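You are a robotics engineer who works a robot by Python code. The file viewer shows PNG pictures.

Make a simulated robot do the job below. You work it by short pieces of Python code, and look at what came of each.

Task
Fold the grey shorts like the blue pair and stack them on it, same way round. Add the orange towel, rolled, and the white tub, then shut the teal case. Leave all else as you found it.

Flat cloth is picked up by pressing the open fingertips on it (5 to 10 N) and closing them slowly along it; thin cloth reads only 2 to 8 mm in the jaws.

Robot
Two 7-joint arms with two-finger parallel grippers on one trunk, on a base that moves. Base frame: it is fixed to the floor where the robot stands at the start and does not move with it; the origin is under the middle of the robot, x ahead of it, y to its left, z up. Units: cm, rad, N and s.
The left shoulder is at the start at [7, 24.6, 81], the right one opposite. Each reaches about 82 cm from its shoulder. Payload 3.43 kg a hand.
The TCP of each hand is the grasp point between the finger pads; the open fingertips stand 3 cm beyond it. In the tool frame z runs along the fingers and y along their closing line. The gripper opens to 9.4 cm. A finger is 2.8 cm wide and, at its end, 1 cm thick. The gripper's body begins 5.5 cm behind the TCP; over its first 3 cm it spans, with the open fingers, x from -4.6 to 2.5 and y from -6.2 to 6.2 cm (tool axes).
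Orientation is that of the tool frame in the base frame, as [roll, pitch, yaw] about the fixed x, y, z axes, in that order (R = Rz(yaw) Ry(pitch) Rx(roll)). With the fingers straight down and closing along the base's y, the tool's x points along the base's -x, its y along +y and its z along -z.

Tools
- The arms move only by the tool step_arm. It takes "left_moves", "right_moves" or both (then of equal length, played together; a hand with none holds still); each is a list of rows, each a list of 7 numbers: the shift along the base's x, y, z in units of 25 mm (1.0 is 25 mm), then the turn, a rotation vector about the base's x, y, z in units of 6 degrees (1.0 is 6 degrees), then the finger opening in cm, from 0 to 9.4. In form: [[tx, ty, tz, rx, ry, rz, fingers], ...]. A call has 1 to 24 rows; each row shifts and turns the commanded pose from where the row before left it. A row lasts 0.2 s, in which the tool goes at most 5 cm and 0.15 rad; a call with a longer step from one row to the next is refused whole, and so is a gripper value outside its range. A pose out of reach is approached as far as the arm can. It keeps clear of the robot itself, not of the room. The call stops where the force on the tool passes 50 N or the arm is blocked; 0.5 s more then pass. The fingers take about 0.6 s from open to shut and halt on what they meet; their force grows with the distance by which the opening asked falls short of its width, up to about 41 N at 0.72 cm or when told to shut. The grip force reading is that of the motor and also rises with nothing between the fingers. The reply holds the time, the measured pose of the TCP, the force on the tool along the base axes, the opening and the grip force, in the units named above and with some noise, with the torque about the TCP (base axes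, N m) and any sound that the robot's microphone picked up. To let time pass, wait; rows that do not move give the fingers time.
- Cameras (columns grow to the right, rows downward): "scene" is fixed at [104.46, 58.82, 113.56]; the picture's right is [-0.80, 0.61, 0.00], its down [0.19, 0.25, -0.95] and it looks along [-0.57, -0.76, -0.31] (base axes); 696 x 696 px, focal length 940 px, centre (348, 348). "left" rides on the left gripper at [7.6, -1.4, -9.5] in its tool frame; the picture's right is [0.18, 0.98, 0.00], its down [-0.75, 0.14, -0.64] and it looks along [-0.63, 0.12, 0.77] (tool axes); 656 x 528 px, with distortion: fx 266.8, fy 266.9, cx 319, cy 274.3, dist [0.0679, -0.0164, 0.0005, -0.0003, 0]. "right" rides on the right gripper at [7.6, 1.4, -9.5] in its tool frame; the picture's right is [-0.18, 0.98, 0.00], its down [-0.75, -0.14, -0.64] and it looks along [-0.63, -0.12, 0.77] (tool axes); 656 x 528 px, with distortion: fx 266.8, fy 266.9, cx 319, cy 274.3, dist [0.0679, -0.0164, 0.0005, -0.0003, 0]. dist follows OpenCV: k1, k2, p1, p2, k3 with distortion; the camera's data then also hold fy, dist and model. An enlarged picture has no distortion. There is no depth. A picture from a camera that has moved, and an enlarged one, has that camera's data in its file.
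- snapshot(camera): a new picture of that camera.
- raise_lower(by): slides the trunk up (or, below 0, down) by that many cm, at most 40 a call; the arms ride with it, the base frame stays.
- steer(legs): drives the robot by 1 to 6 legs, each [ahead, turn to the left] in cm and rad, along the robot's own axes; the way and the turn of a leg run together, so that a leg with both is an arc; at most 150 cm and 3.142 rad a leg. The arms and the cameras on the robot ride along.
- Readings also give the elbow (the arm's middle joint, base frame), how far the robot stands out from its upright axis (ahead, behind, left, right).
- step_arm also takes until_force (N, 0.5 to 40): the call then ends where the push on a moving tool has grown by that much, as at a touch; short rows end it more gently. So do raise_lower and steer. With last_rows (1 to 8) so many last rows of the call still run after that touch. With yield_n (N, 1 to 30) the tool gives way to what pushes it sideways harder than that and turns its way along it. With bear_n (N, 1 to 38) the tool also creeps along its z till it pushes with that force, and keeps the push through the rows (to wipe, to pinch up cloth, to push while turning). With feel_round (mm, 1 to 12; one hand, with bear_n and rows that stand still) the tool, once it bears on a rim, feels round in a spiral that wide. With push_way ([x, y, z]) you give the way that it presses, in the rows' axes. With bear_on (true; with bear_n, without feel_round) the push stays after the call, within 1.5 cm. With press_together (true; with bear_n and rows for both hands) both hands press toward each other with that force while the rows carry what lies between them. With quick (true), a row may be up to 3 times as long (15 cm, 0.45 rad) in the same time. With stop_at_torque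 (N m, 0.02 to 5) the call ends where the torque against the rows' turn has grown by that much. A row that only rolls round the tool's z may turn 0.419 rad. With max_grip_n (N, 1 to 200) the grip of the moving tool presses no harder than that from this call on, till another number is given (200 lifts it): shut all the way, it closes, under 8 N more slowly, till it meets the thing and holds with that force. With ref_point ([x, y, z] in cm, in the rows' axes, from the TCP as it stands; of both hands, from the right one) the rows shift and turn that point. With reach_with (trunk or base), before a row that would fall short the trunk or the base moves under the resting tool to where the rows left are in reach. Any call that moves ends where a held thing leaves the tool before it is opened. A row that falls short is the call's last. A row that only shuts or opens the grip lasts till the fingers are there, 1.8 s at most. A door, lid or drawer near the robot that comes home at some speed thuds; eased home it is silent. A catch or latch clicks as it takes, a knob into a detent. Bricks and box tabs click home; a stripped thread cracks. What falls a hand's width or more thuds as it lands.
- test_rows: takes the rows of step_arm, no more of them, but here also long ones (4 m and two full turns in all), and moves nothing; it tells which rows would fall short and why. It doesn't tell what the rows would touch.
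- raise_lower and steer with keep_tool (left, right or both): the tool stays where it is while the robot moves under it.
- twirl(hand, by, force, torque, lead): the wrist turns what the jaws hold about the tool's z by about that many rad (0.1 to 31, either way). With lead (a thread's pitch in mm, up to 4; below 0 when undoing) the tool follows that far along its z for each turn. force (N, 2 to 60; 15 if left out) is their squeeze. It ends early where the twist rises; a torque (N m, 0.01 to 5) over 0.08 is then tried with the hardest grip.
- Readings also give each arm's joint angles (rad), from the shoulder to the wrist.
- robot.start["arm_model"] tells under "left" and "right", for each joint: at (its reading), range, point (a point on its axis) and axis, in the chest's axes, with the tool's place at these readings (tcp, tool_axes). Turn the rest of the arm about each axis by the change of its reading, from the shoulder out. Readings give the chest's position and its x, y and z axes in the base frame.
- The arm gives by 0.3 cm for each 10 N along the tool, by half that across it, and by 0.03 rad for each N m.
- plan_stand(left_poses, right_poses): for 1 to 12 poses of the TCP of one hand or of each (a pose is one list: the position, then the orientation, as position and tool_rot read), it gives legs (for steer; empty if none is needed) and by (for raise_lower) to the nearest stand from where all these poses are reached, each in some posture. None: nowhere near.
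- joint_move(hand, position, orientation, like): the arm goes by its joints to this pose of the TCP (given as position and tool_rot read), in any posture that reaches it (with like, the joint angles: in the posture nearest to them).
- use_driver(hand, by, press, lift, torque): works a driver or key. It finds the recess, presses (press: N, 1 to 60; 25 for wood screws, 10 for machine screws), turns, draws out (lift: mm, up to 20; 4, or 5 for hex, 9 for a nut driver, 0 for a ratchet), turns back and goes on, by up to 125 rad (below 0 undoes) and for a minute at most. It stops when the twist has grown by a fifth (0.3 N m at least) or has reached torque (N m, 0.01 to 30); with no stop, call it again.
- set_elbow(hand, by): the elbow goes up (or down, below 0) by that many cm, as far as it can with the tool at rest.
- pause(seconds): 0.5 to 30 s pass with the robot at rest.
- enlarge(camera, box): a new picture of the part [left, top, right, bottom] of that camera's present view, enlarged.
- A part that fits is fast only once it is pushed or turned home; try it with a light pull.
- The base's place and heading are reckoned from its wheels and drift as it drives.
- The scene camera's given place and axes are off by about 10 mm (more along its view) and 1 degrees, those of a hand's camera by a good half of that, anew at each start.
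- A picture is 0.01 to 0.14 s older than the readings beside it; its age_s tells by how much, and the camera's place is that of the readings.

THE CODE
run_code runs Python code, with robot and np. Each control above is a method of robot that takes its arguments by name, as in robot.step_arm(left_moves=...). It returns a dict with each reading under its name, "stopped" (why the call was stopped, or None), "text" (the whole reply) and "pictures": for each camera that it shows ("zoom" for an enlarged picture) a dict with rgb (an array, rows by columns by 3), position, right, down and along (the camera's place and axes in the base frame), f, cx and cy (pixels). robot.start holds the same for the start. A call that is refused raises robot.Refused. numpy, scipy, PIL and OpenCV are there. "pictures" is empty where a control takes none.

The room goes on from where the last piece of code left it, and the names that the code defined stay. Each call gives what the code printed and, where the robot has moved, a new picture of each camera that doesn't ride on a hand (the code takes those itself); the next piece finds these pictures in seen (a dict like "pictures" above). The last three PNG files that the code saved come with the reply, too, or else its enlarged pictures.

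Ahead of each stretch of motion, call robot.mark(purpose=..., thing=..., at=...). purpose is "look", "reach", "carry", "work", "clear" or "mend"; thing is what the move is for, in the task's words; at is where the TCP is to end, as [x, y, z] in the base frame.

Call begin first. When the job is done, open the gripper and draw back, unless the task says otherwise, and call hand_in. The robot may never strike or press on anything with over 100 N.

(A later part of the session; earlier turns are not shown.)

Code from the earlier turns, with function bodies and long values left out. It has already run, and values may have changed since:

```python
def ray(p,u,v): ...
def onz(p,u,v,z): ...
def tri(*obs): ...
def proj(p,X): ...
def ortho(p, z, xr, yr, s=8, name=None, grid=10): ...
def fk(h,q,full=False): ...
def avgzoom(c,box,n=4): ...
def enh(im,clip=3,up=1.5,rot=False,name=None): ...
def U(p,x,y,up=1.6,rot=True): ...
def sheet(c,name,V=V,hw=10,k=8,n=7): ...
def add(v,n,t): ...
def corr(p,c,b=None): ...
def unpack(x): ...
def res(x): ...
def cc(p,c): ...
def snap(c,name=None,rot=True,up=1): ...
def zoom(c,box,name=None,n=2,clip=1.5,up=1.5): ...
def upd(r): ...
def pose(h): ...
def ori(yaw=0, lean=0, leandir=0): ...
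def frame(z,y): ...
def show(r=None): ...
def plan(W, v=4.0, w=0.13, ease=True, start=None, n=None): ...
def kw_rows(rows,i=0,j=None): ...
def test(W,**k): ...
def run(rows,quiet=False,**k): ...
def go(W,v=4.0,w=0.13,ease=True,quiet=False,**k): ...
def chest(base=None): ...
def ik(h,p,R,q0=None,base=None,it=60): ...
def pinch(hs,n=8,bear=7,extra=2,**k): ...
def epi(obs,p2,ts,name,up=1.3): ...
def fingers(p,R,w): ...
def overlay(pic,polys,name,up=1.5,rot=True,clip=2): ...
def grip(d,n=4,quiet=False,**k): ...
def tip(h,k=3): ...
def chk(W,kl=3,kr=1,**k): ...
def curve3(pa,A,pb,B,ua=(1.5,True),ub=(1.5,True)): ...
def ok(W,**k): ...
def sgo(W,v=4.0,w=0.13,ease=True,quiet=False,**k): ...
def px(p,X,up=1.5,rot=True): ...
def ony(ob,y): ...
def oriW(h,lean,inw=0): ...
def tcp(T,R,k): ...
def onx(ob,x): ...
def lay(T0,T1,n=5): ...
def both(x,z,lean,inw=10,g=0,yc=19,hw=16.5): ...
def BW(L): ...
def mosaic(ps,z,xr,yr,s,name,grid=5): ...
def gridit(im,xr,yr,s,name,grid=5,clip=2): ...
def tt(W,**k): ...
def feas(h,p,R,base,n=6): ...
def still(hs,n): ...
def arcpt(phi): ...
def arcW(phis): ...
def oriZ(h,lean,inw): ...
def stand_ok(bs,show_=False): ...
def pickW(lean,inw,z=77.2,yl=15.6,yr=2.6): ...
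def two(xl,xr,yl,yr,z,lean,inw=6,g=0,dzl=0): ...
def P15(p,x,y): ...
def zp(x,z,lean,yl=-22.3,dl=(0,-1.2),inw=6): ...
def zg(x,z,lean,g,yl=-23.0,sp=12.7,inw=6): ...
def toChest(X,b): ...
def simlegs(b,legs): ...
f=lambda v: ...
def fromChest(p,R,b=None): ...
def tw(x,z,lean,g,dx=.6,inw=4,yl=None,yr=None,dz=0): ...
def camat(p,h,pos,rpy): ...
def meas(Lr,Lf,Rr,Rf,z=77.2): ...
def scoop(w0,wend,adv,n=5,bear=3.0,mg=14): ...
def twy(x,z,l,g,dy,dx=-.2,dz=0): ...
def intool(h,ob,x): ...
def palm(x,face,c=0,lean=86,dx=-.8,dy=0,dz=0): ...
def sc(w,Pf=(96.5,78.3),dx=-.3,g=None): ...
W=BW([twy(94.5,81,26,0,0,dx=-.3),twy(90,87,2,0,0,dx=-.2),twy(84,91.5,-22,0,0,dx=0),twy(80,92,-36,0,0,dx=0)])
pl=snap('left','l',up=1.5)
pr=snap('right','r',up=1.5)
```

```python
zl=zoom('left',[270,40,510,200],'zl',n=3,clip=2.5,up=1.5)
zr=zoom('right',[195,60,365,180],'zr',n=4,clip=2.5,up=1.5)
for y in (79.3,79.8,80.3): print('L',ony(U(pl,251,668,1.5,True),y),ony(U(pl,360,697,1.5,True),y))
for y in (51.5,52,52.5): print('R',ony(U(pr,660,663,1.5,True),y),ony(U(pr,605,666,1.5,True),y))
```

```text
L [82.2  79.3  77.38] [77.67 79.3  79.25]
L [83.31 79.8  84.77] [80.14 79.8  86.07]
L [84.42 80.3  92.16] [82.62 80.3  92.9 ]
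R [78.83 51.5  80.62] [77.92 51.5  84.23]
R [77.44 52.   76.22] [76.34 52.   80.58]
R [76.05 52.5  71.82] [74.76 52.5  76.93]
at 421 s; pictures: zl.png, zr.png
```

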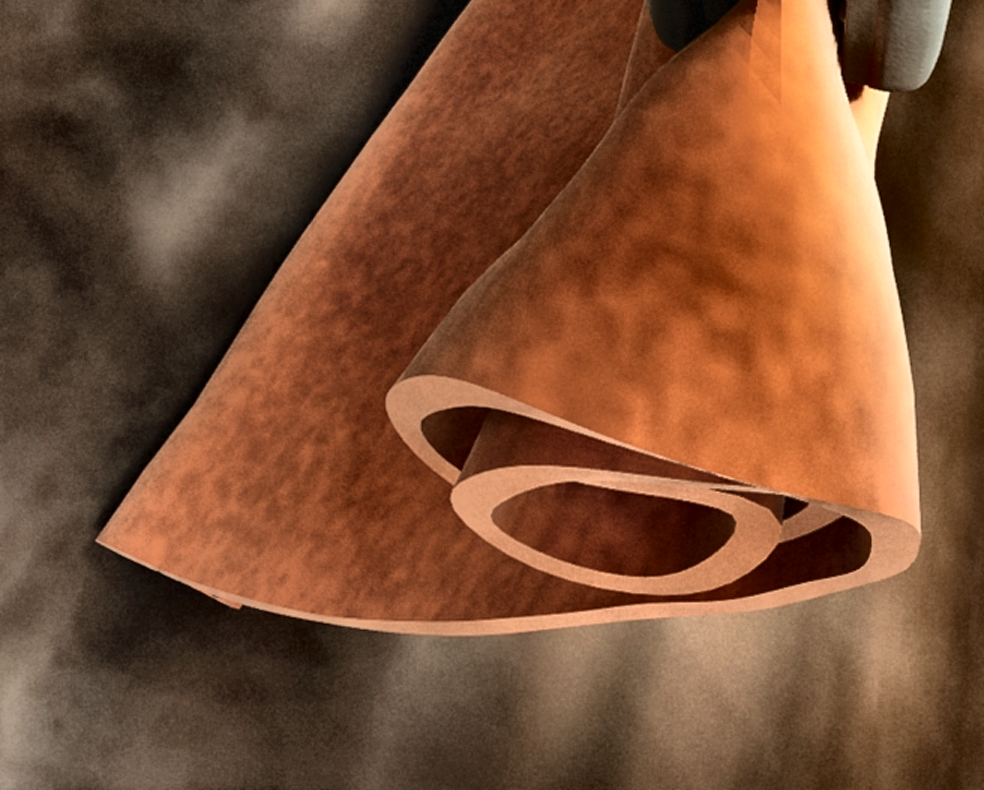

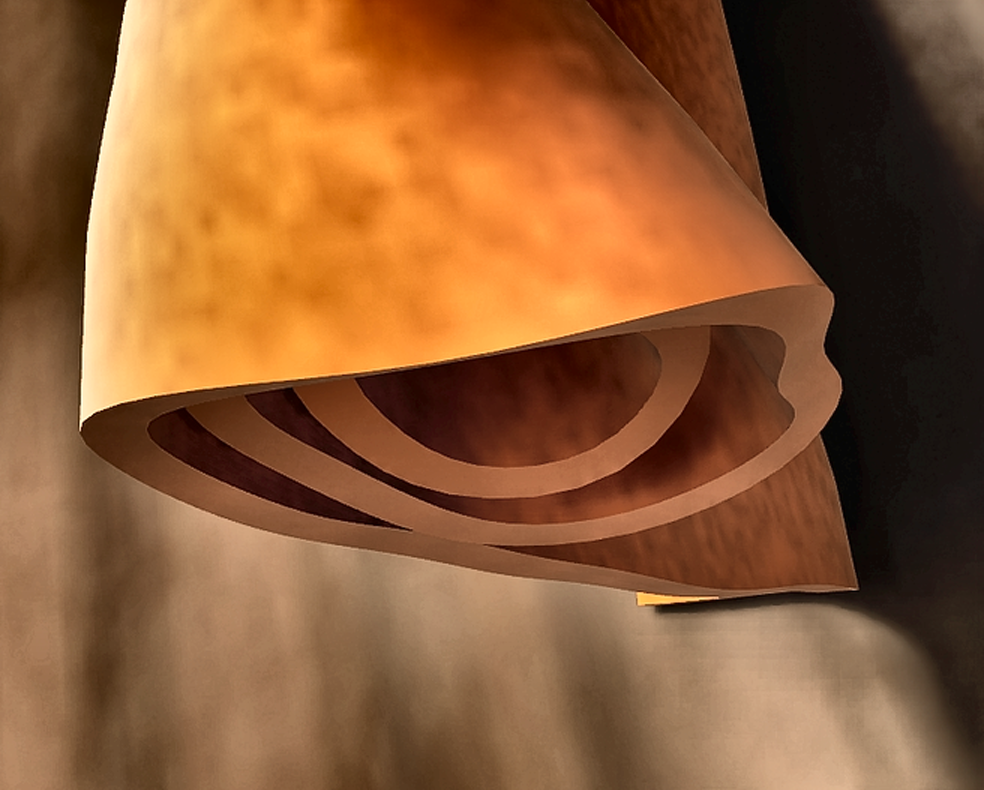

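```python
r=sgo(BW([twy(82,97,-32,0,0,dx=0),twy(86,98.5,-27,0,0,dx=0)]),v=2.4,w=.12)
pl=snap('left','l',up=1.5); pr=snap('right','r',up=1.5)
zl=zoom('left',[290,30,530,190],'zl',n=3,clip=2.5,up=1.5)
zr=zoom('right',[175,40,385,190],'zr',n=4,clip=2.5,up=1.5)
```

```text
t=423.8 stop=None base=[35.01, 56.6, 0.028] chest z=107.9
 left: p=[87.29, 73.11, 101.14] rot=[-2.658, 0.061, 1.602] F=[0.8, -1.4, -0.4] w=1.09 gf=19.0 q=[2.217, 0.264, 0.696, 1.141, 0.332, -2.176, -0.339] el=[65.5, 87.4, 123.2]
 right: p=[87.28, 57.71, 101.24] rot=[2.655, 0.059, -1.602] F=[-0.1, 0.1, 1.6] w=1.19 gf=19.4 q=[2.016, -0.037, 0.988, 0.827, 0.353, -2.267, 0.016] el=[69.5, 36.0, 118.9]
 >> left joints allow a turn about the tool's z of: [3.491, -3.84]
 >> right joints allow a turn about the tool's z of: [3.316, -3.665]
at 424 s; pictures: scene, r.png, zl.png, zr.png
```

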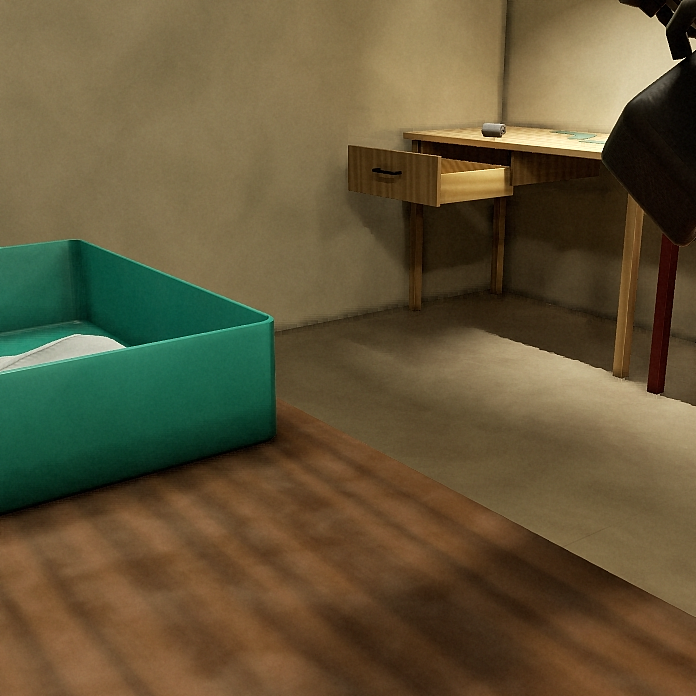

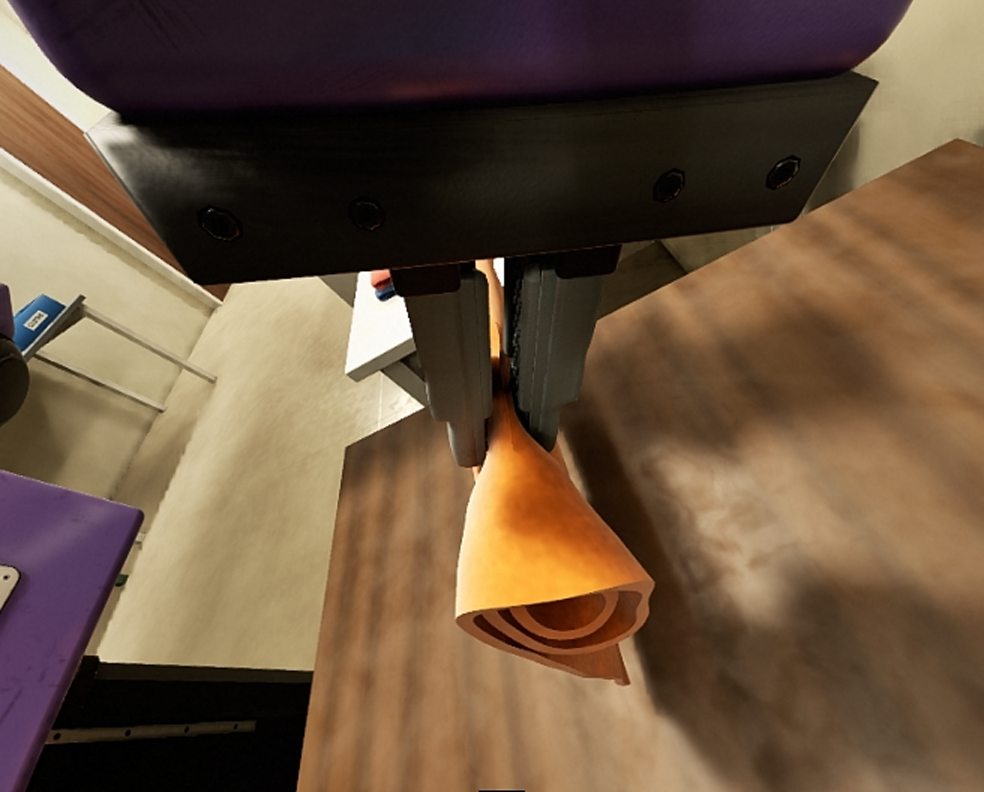

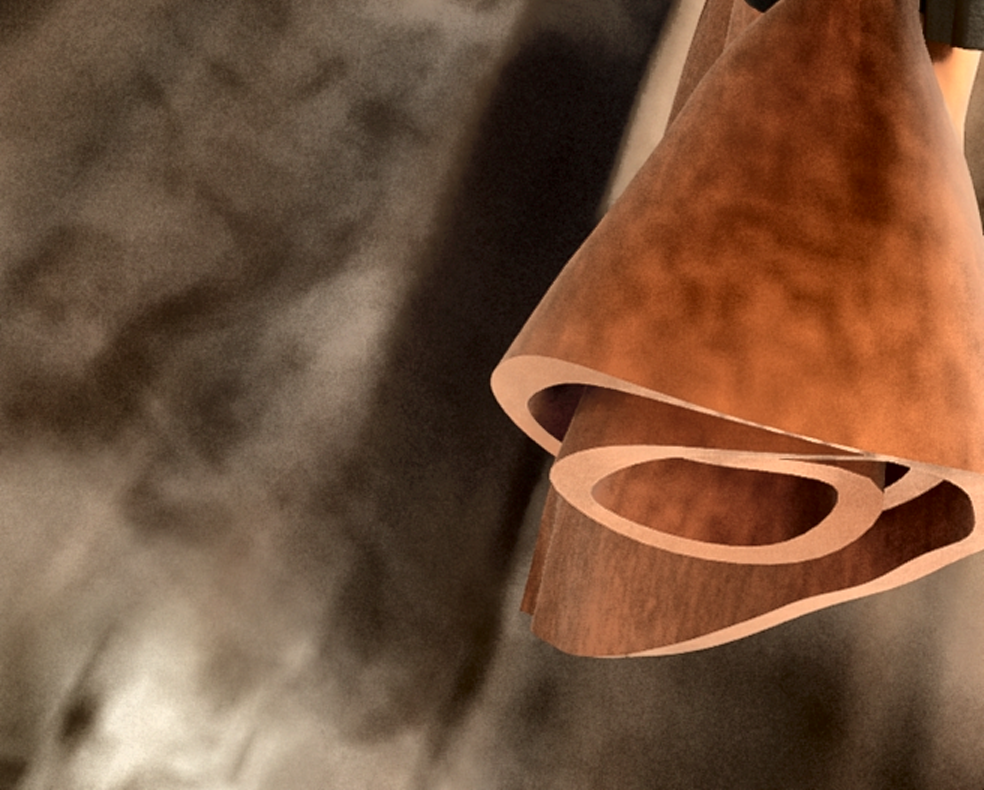

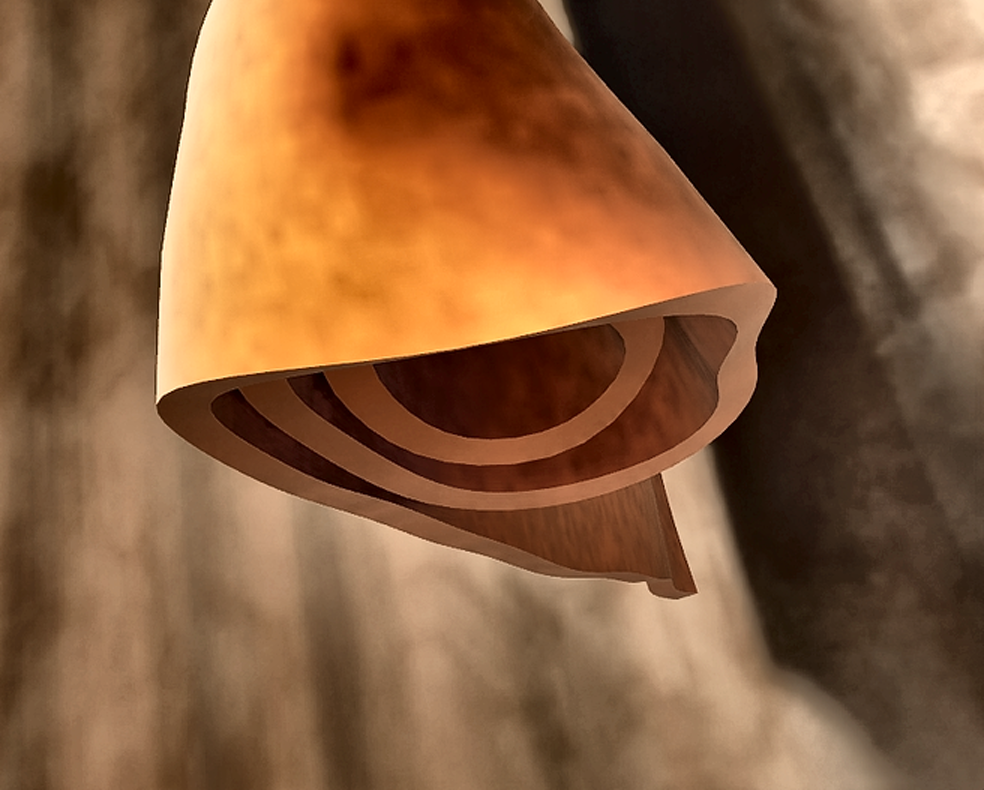

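```python
W=BW([twy(82,96,-30,0,0,dx=0),twy(77,91,-38,0,0,dx=0),twy(73,86.2,-47,0,0,dx=0),twy(72,83.2,-53,0,0,dx=0),twy(74,81.2,-57,0,0,dx=0),twy(76,80.0,-57,0,0,dx=0)])
r=sgo(W,v=2.2,w=.12)
pl=snap('left','l',up=1.5); pr=snap('right','r',up=1.5)
```

```text
t=427.8 stop=None base=[35.01, 56.6, 0.028] chest z=107.81
 left: p=[78.5, 73.06, 81.68] rot=[-2.152, 0.037, 1.627] F=[1.5, 0.9, -0.1] w=1.02 gf=19.1 q=[1.794, 0.22, 0.595, 1.166, 0.424, -2.178, -0.374] el=[69.9, 86.5, 111.8]
 right: p=[78.41, 57.72, 81.63] rot=[2.155, 0.037, -1.628] F=[0.1, -0.1, 2.9] w=1.16 gf=19.1 q=[1.595, -0.049, 0.887, 0.876, 0.442, -2.213, -0.051] el=[71.61, 36.3, 106.6]
 >> left joints allow a turn about the tool's z of: [3.491, -3.84]
 >> right joints allow a turn about the tool's z of: [3.316, -3.665]
at 428 s; pictures: scene, l.png, r.png
```

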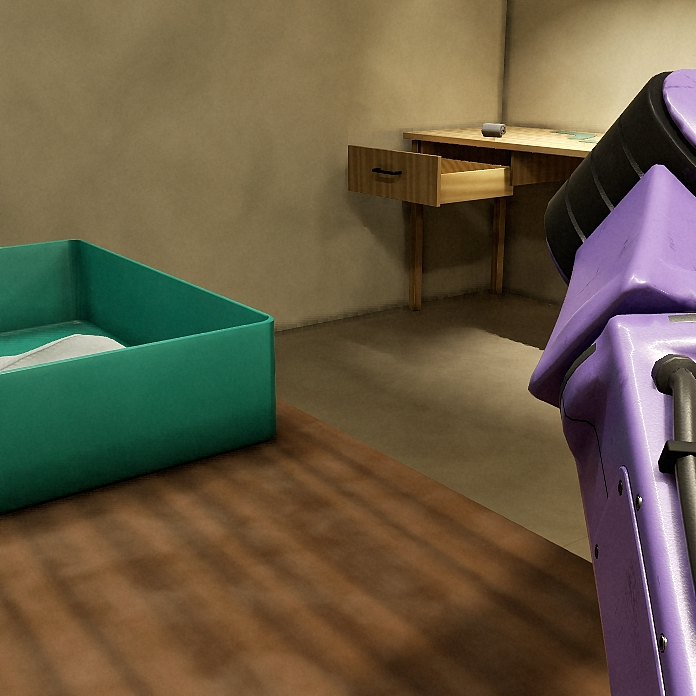

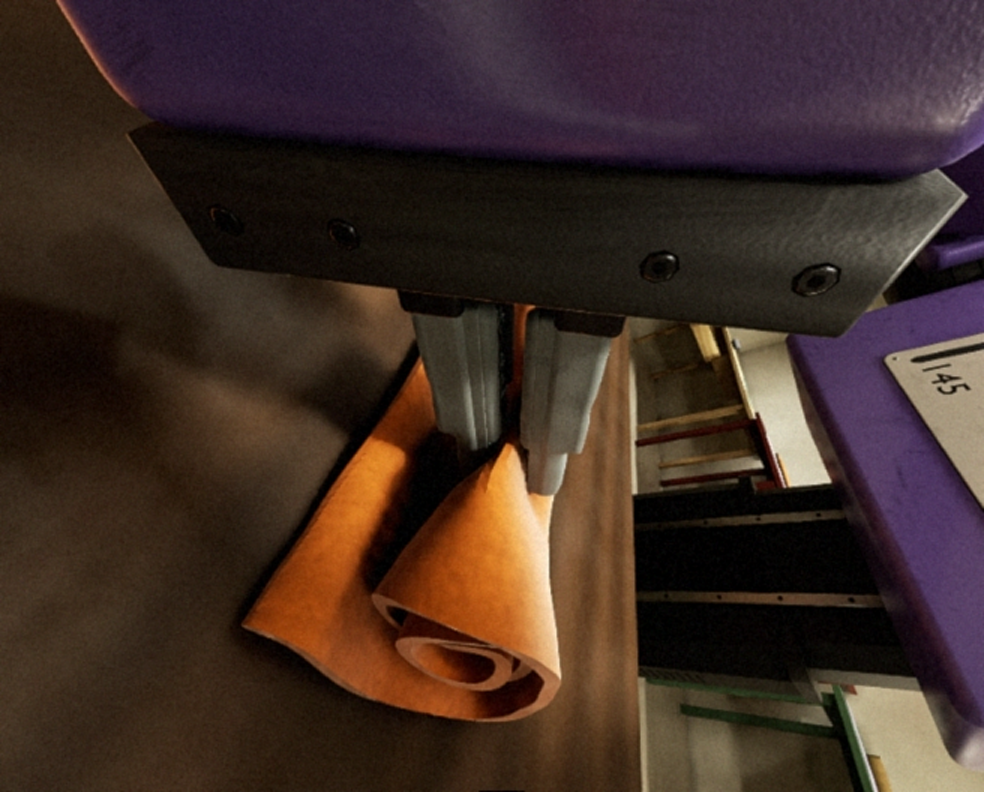

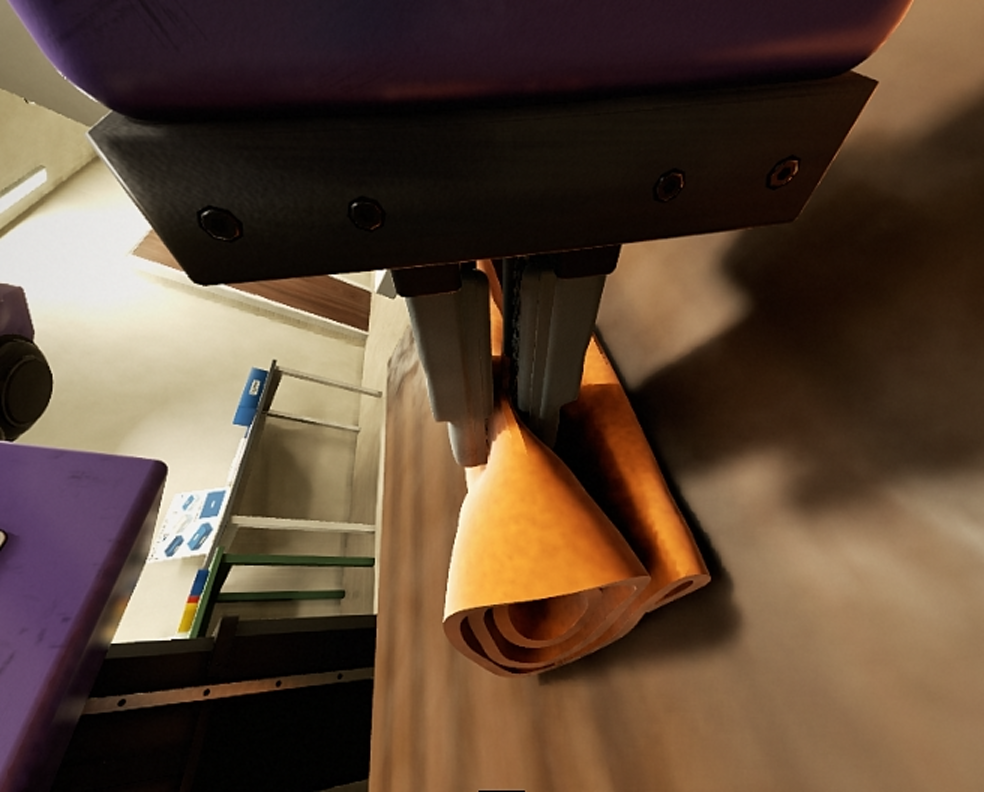

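```python
zl=zoom('left',[270,35,510,200],'zl',n=3,clip=2.5,up=1.5)
zr=zoom('right',[170,60,370,190],'zr',n=4,clip=2.5,up=1.5)
print(onz(*U(pr,708,578,1.5,True),76.8),onz(*U(pl,243,626,1.5,True),76.8),onz(*U(pr,650,578,1.5,True),79),onz(*U(pl,373,600,1.5,True),79),onz(*U(pl,490,718,1.5,True),76.3),onz(*U(pr,520,675,1.5,True),76.3))
```

```text
[78.55109498 51.78187009 76.8       ] [79.71796136 79.42276072 76.8       ] [78.49901105 51.71915608 79.        ] [78.39113556 78.49279068 79.        ] [69.36295041 79.20233959 76.3       ] [69.43429961 51.816809   76.3       ]
at 428 s; pictures: zl.png, zr.png
```

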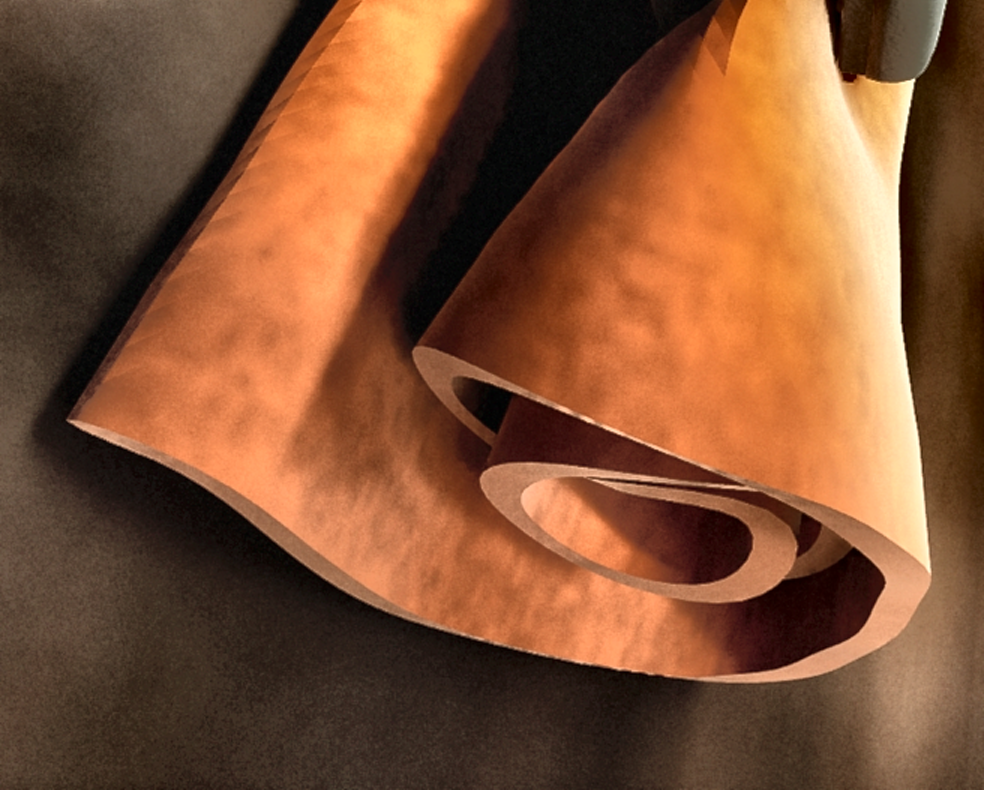

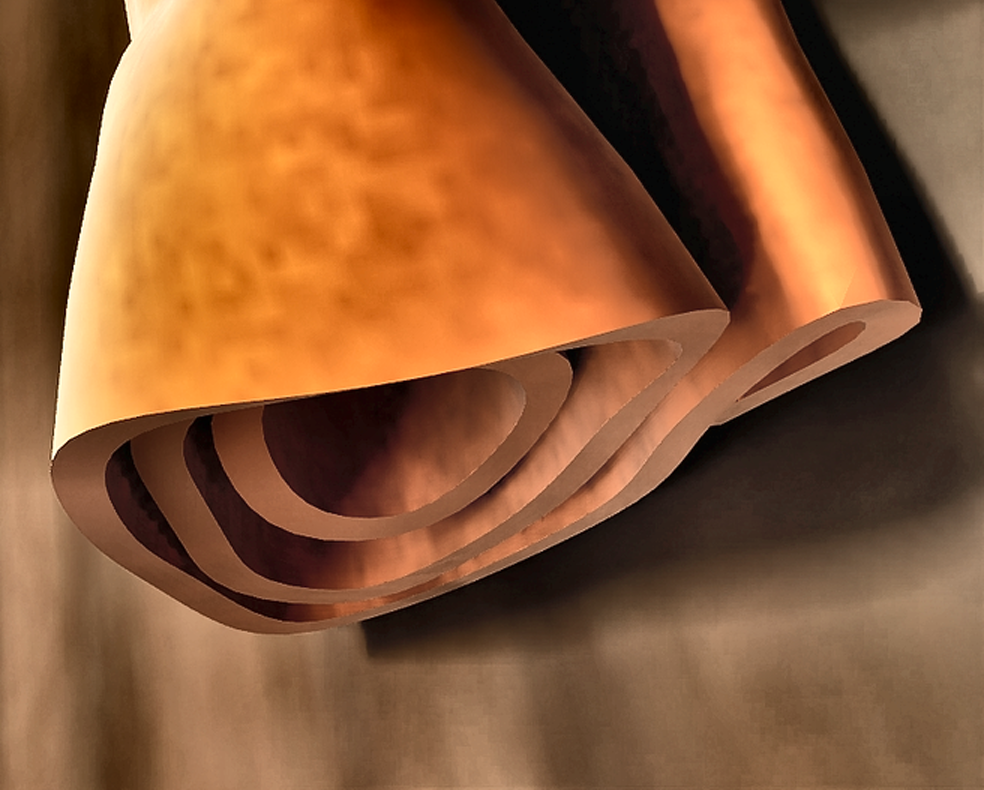

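```python
r=sgo(BW([twy(76.6,79.5,-55,0,0,dx=0)]),v=1.0,w=.13,quiet=True)
r=grip({'left':3.2,'right':3.2},3,max_grip_n=200,quiet=True)
robot.mark(purpose='reach',thing='orange towel',at=[72,57.7,85.5])
r=sgo(BW([twy(78.4,81.2,-46,4,0,dx=0),twy(77,83.4,-20,5.6,0,dx=0),twy(73,82.6,4,7.0,0,dx=0)]),v=2.5,w=.14)
pl=snap('left','l',up=1.5); pr=snap('right','r',up=1.5)
```

```text
t=436.5 stop=None base=[35.01, 56.6, 0.028] chest z=107.88
 left: p=[72.81, 73.21, 85.57] rot=[3.074, 0.072, 1.564] F=[-0.1, -0.5, 0.1] w=6.83 gf=0.0 q=[2.553, 0.503, 0.454, 2.314, -0.93, -0.763, -0.267] el=[57.9, 94.3, 128.0]
 right: p=[72.75, 57.77, 85.59] rot=[-3.068, 0.068, -1.569] F=[-0.5, -0.1, 0.2] w=6.86 gf=0.1 q=[2.374, 0.058, 0.82, 2.044, -0.771, -0.798, 0.087] el=[64.4, 32.9, 127.4]
 >> left joints allow a turn about the tool's z of: [3.142, -4.363]
 >> right joints allow a turn about the tool's z of: [1.92, -3.491]
at 437 s; pictures: scene, l.png, r.png
```

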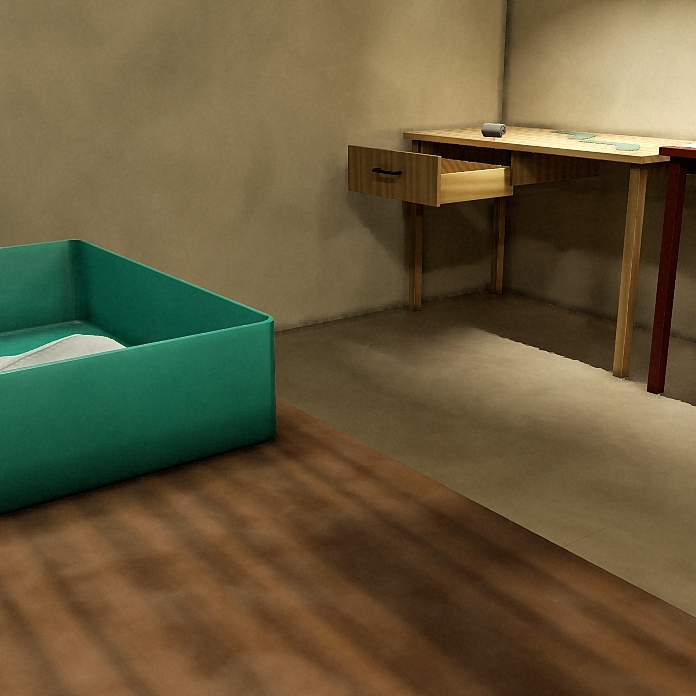

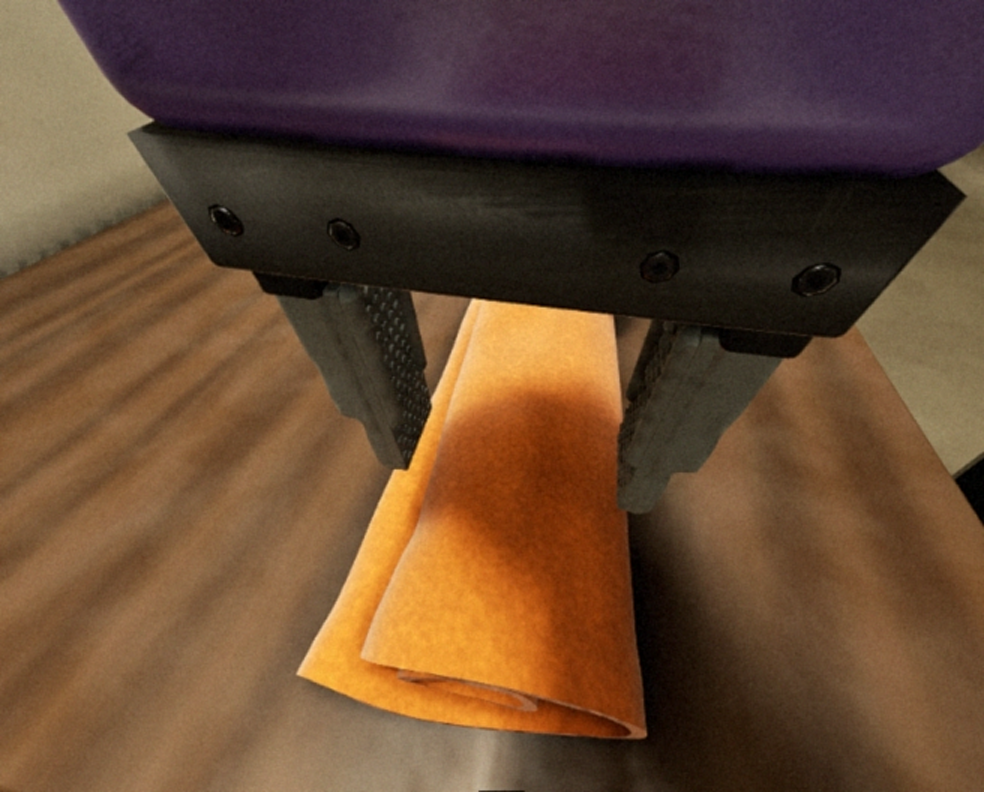

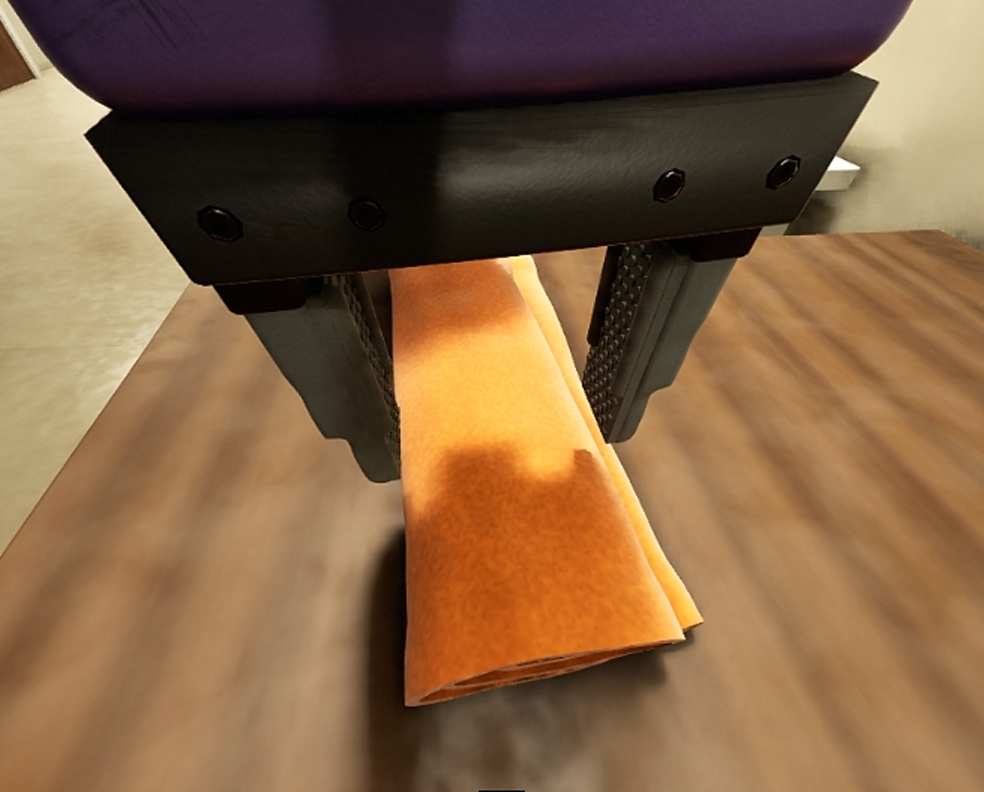

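```python
meas([(646,737),(632,560),(620,420),(613,320)],[(361,657),(415,540),(452,400),(482,305)],[(405,706),(406,540),(398,400),(390,275)],[(684,638),(625,510),(560,380),(505,265)],z=78)
for q in [(297,674),(385,490),(472,302)]: print('Lend',onz(*U(pl,*q,1.5,True),76.8).round(1))
for q in [(703,622),(620,465),(532,260)]: print('Rend',onz(*U(pr,*q,1.5,True),76.8).round(1))
zl=zoom('left',[215,25,465,115],'zl',n=3,clip=2.5,up=1.5)
zr=zoom('right',[175,45,395,130],'zr',n=3,clip=2.5,up=1.5)
```

```text
Lrear [[68.1, 79.1], [68.3, 74.2], [68.6, 67.3], [69.0, 58.9]]
Lfront [[77.3, 78.8], [76.9, 74.8], [77.5, 67.2], [77.9, 58.2]]
Rrear [[69.1, 51.4], [69.2, 56.3], [68.9, 63.7], [68.5, 75.9]]
Rfront [[78.5, 51.5], [78.4, 56.2], [77.8, 64.1], [77.1, 76.7]]
Lend [79.8 79.5 76.8]
Lend [79.6 72.3 76.8]
Lend [79.3 56.2 76.8]
Rend [80.1 52.  76.8]
Rend [79.7 59.  76.8]
Rend [80.1 79.4 76.8]
at 437 s; pictures: zl.png, zr.png
```

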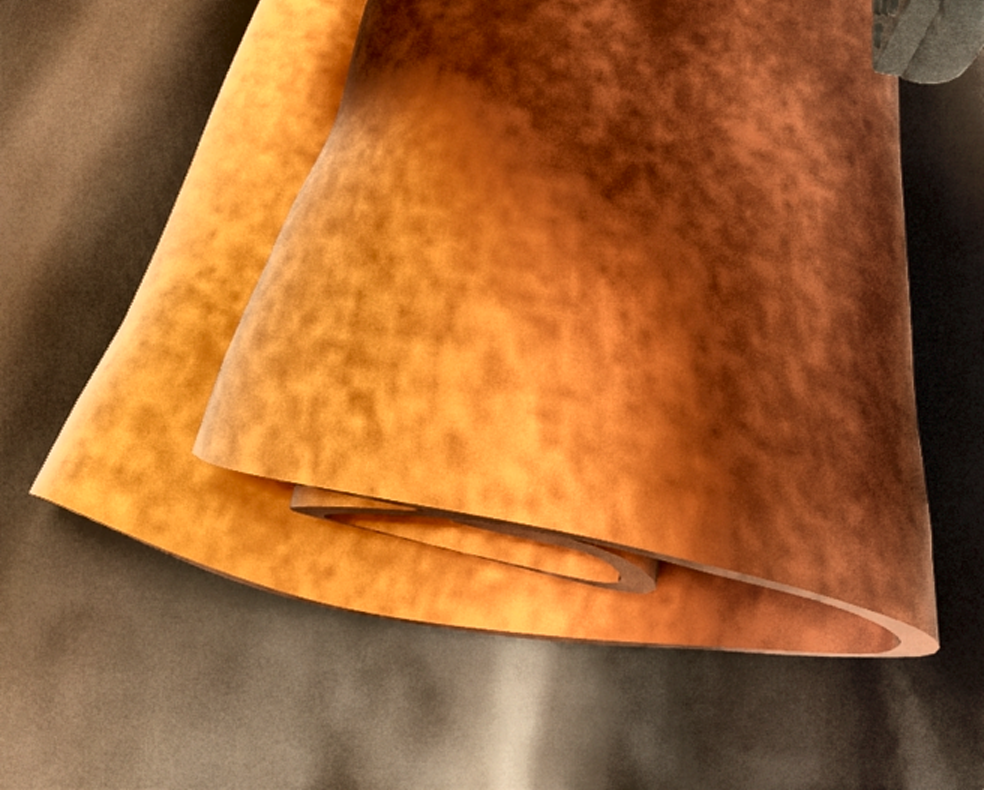

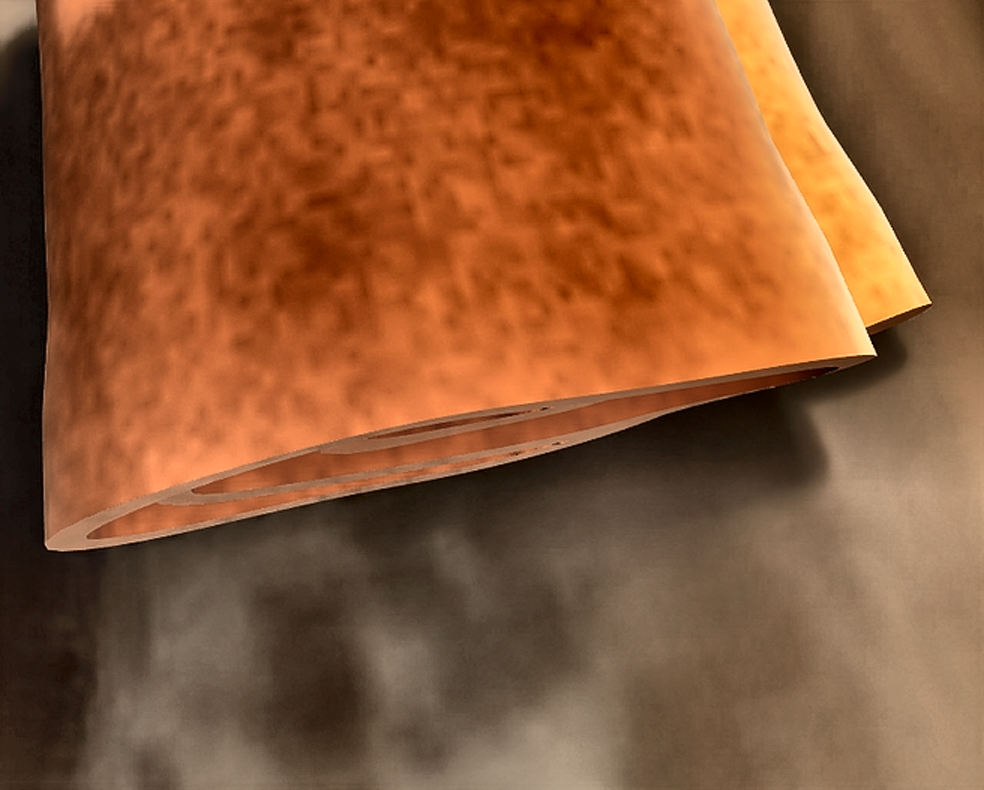

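```python
YL,YR=72.8,58.0
print(tt(BW([twy(74.5,86,40,9,0,dx=-.6),palm(74.3,81.4,lean=78),palm(74.5,80.6),palm(74.5,79),palm(89.5,79,c=7.5)]))[:600])
for cz in (112,116,120):
    a=palm(74.5,80.6);b=(35.0,56.6,.028,cz)
    print(cz,[np.round(feas(h,a[i][0],a[i][1],b)[1],2) for i,h in enumerate(['left','right'])],[np.round(feas(h,a[i][0],a[i][1],b)[0],2) for i,h in enumerate(['left','right'])])
```

```text
left hand would fall short: row 4, 5, 6, 7, 8, 9, 10, 11, 12 (row 4: joint 4 at its end (1 is at the shoulder); short by 0.5 cm and 0.122 rad; another posture of the arm reaches the last pose; with reach_with the robot looks for a place from which the rows are in reach)
112 [np.float64(0.0), np.float64(0.01)] [array([ 1.63,  0.53,  0.47,  2.4 , -2.7 , -2.46,  1.73]), array([ 1.85, -0.37,  0.64,  2.09, -1.63, -2.54,  2.23])]
116 [np.float64(0.01), np.float64(0.02)] [array([ 1.47,  0.55,  0.51,  2.27, -2.83, -2.41,  1.68]), array([ 1.69, -0.37,  0.57,  1.98, -1.68, -2.58,  2.25])]
120 [np.float64(0.03), np.float64(0.01)] [array([ 1.37,  0.49,  0.51,  2.14, -2.83, -2.42,  1.74]), array([ 1.54, -0.37,  0.5 ,  1.86, -1.77, -2.58,  2.24])]
at 437 s; pictures: scene
```

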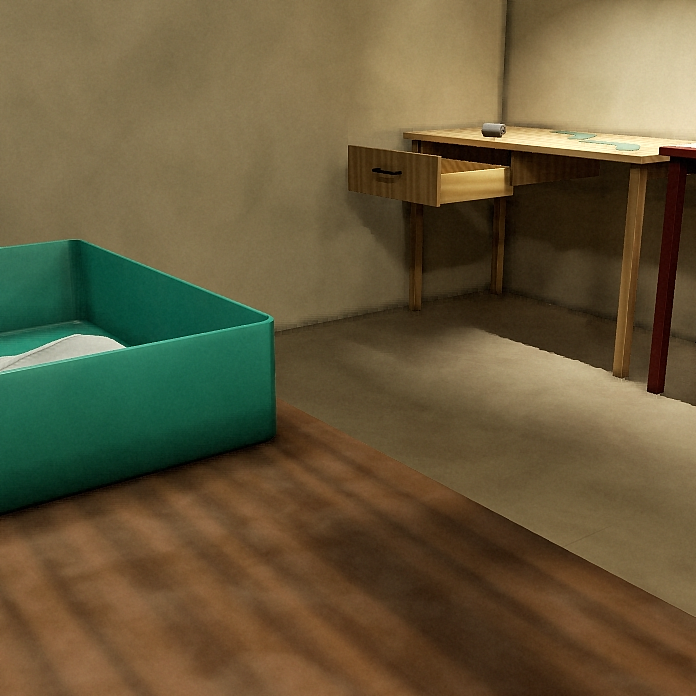

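```python
robot.mark(purpose='reach',thing='orange towel',at=[74.5,58,86.8])
r=upd(robot.steer(legs=[[-12,0]],keep_tool='both'));show(r)
r=sgo(BW([twy(74.5,86,40,9,0,dx=-.6),palm(74.3,81.4,lean=78),palm(74.6,80.5)]),v=2.5,w=.14)
pl=snap('left','l',up=1.5); pr=snap('right','r',up=1.5)
```

```text
t=439.9 stop=None base=[22.57, 56.02, 0.024] chest z=107.86
 left: p=[72.37, 73.11, 85.58] rot=[3.075, 0.07, 1.562] F=[-1.5, -1.3, 1.0] w=6.83 gf=0.0 q=[2.292, 0.468, 0.579, 1.847, -0.728, -0.956, -0.504] el=[50.5, 92.9, 123.5]
 right: p=[72.29, 57.71, 85.6] rot=[-3.068, 0.068, -1.569] F=[-0.5, -0.1, -0.5] w=6.86 gf=0.1 q=[2.147, 0.079, 0.808, 1.607, -0.654, -1.021, -0.171] el=[55.9, 32.0, 122.0]
t=443.2 stop=None base=[22.57, 56.02, 0.024] chest z=107.85
 left: p=[73.78, 72.81, 86.66] rot=[1.637, 0.005, 1.504] F=[-3.9, -1.6, 3.7] w=9.14 gf=0.0 q=[1.943, 0.503, 0.476, 2.225, -2.813, -1.868, 1.504] el=[54.1, 94.1, 114.8]
 right: p=[74.62, 58.04, 86.71] rot=[-1.639, 0.004, -1.501] F=[-0.4, 5.2, -1.3] w=9.17 gf=0.0 q=[2.007, -0.232, 0.616, 1.918, -2.1, -1.923, 1.726] el=[56.41, 40.5, 117.4]
 >> left joints allow a turn about the tool's z of: [2.269, -1.571]
 >> right joints allow a turn about the tool's z of: [2.094, -0.524]
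at 443 s; pictures: scene, l.png, r.png
```

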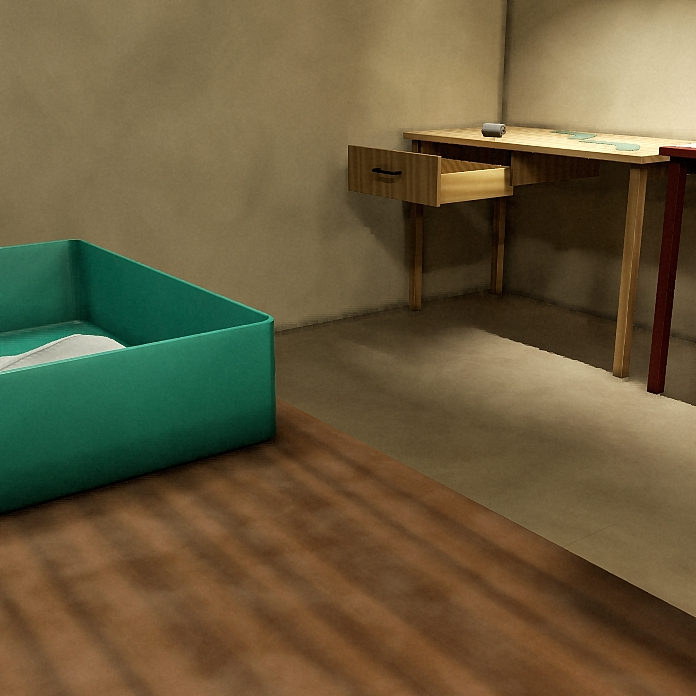

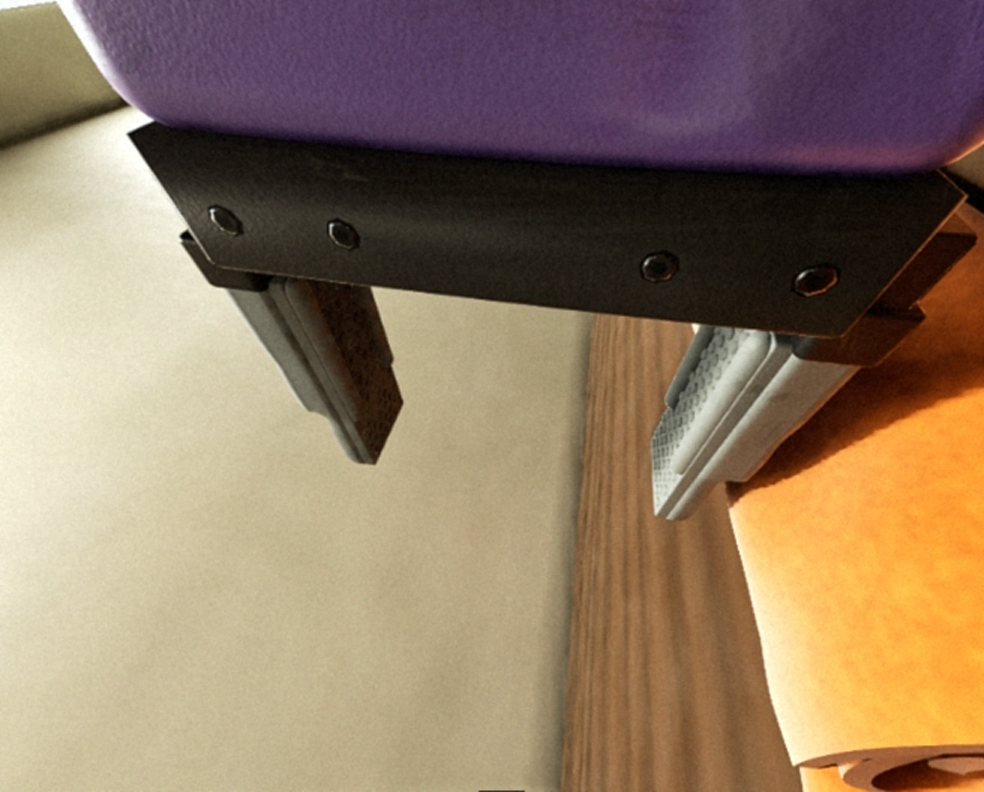

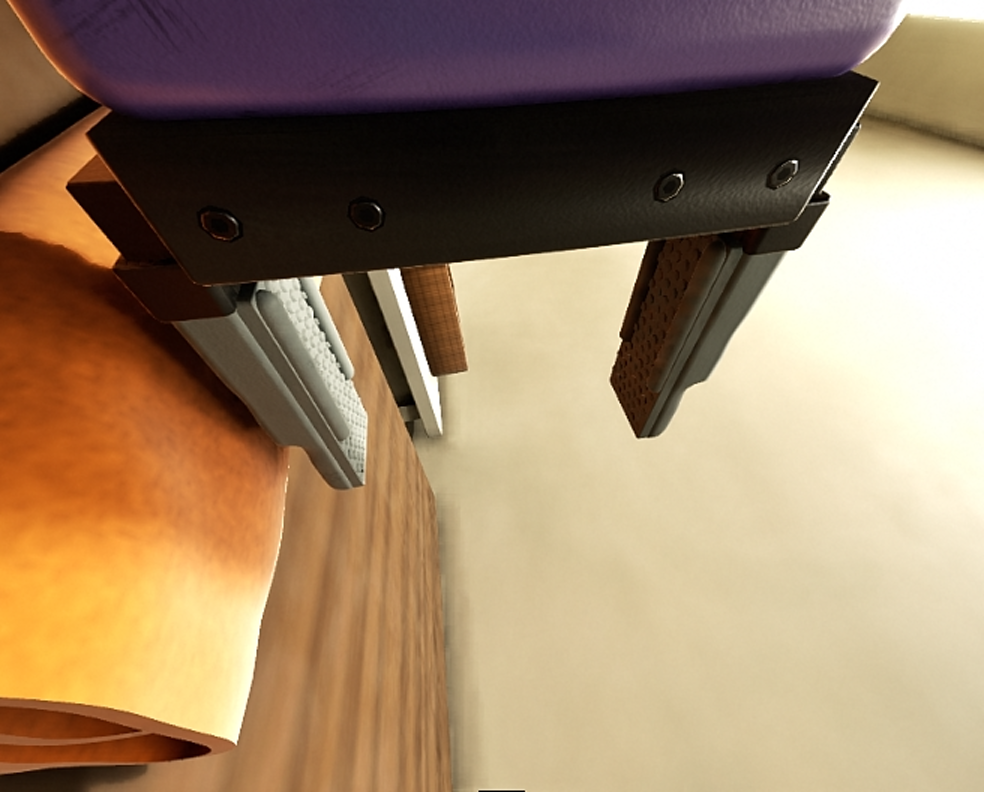

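```python
for q in [(730,515),(760,640),(793,763)]: print('L',[onx(U(pl,*q,1.5,True),x).round(1).tolist() for x in (74.5,75.5,76.5)])
for q in [(288,470),(268,600),(237,742)]: print('R',[onx(U(pr,*q,1.5,True),x).round(1).tolist() for x in (75.5,76.5,77.5)])
print(tri(U(pl,793,764,1.5,True),U(zl,195,455,1.5,True)))
print(tri(U(pr,237,745,1.5,True),U(zr,875,355,1.5,True)))
```

```text
L [[74.5, 74.7, 80.7], [75.5, 74.1, 80.1], [76.5, 73.5, 79.5]]
L [[74.5, 77.4, 80.6], [75.5, 77.1, 80.1], [76.5, 76.7, 79.5]]
L [[74.5, 79.2, 80.6], [75.5, 79.0, 80.0], [76.5, 78.9, 79.4]]
R [[75.5, 56.4, 80.6], [76.5, 57.2, 80.0], [77.5, 57.9, 79.5]]
R [[75.5, 53.2, 80.8], [76.5, 53.6, 80.3], [77.5, 53.9, 79.7]]
R [[75.5, 50.9, 80.8], [76.5, 51.1, 80.3], [77.5, 51.2, 79.7]]
(array([76.84, 78.93, 79.18]), [0.06, 0.06])
(array([77.69, 51.24, 79.61]), [0.03, 0.03])
at 443 s; pictures: none, as the robot has not moved
```

```python
robot.mark(purpose='work',thing='orange towel',at=[89.5,58,84.7])
r=sgo(BW([palm(74.6,79.0),palm(82,79.0,c=3.5),palm(89.6,79.0,c=7.0)]),v=1.3,w=.14)
pl0=snap('left','l0',up=1.2); pr0=snap('right','r0',up=1.2)
robot.mark(purpose='reach',thing='orange towel',at=[82,58,87.5])
r=sgo(BW([palm(89.3,81.3,c=4),palm(85.5,82.0),palm(82.0,81.5)]),v=2.2,w=.14)
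pl=snap('left','l',up=1.5); pr=snap('right','r',up=1.5)
```

```text
t=446.4 stop=None base=[22.57, 56.02, 0.024] chest z=107.8
 left: p=[88.74, 72.78, 84.67] rot=[1.646, 0.002, 1.496] F=[-5.0, -2.6, 5.8] w=9.14 gf=0.1 q=[1.976, -0.03, 0.183, 1.662, -2.731, -1.393, 1.806] el=[57.0, 80.0, 116.5]
 right: p=[89.55, 57.93, 84.66] rot=[-1.641, 0.005, -1.503] F=[-0.6, 5.4, 0.2] w=9.17 gf=0.0 q=[1.831, -0.243, 0.45, 1.365, -2.41, -1.374, 1.454] el=[57.7, 40.4, 112.4]
 >> left joints allow a turn about the tool's z of: [1.047, -1.396]
 >> right joints allow a turn about the tool's z of: [1.92, -0.698]
t=448.5 stop=None base=[22.58, 56.02, 0.024] chest z=107.83
 left: p=[81.35, 72.76, 87.68] rot=[1.639, 0.005, 1.505] F=[-3.6, -0.8, 3.8] w=9.14 gf=0.0 q=[2.133, 0.038, 0.241, 2.004, -2.634, -1.627, 1.836] el=[55.2, 81.8, 120.8]
 right: p=[82.08, 58.03, 87.6] rot=[-1.641, 0.004, -1.503] F=[-0.3, 5.1, -1.3] w=9.17 gf=0.0 q=[1.993, -0.201, 0.56, 1.714, -2.271, -1.637, 1.552] el=[56.9, 39.5, 117.0]
 >> left joints allow a turn about the tool's z of: [0.873, -1.571]
 >> right joints allow a turn about the tool's z of: [2.094, -0.698]
at 448 s; pictures: scene, r0.png, l.png, r.png
```

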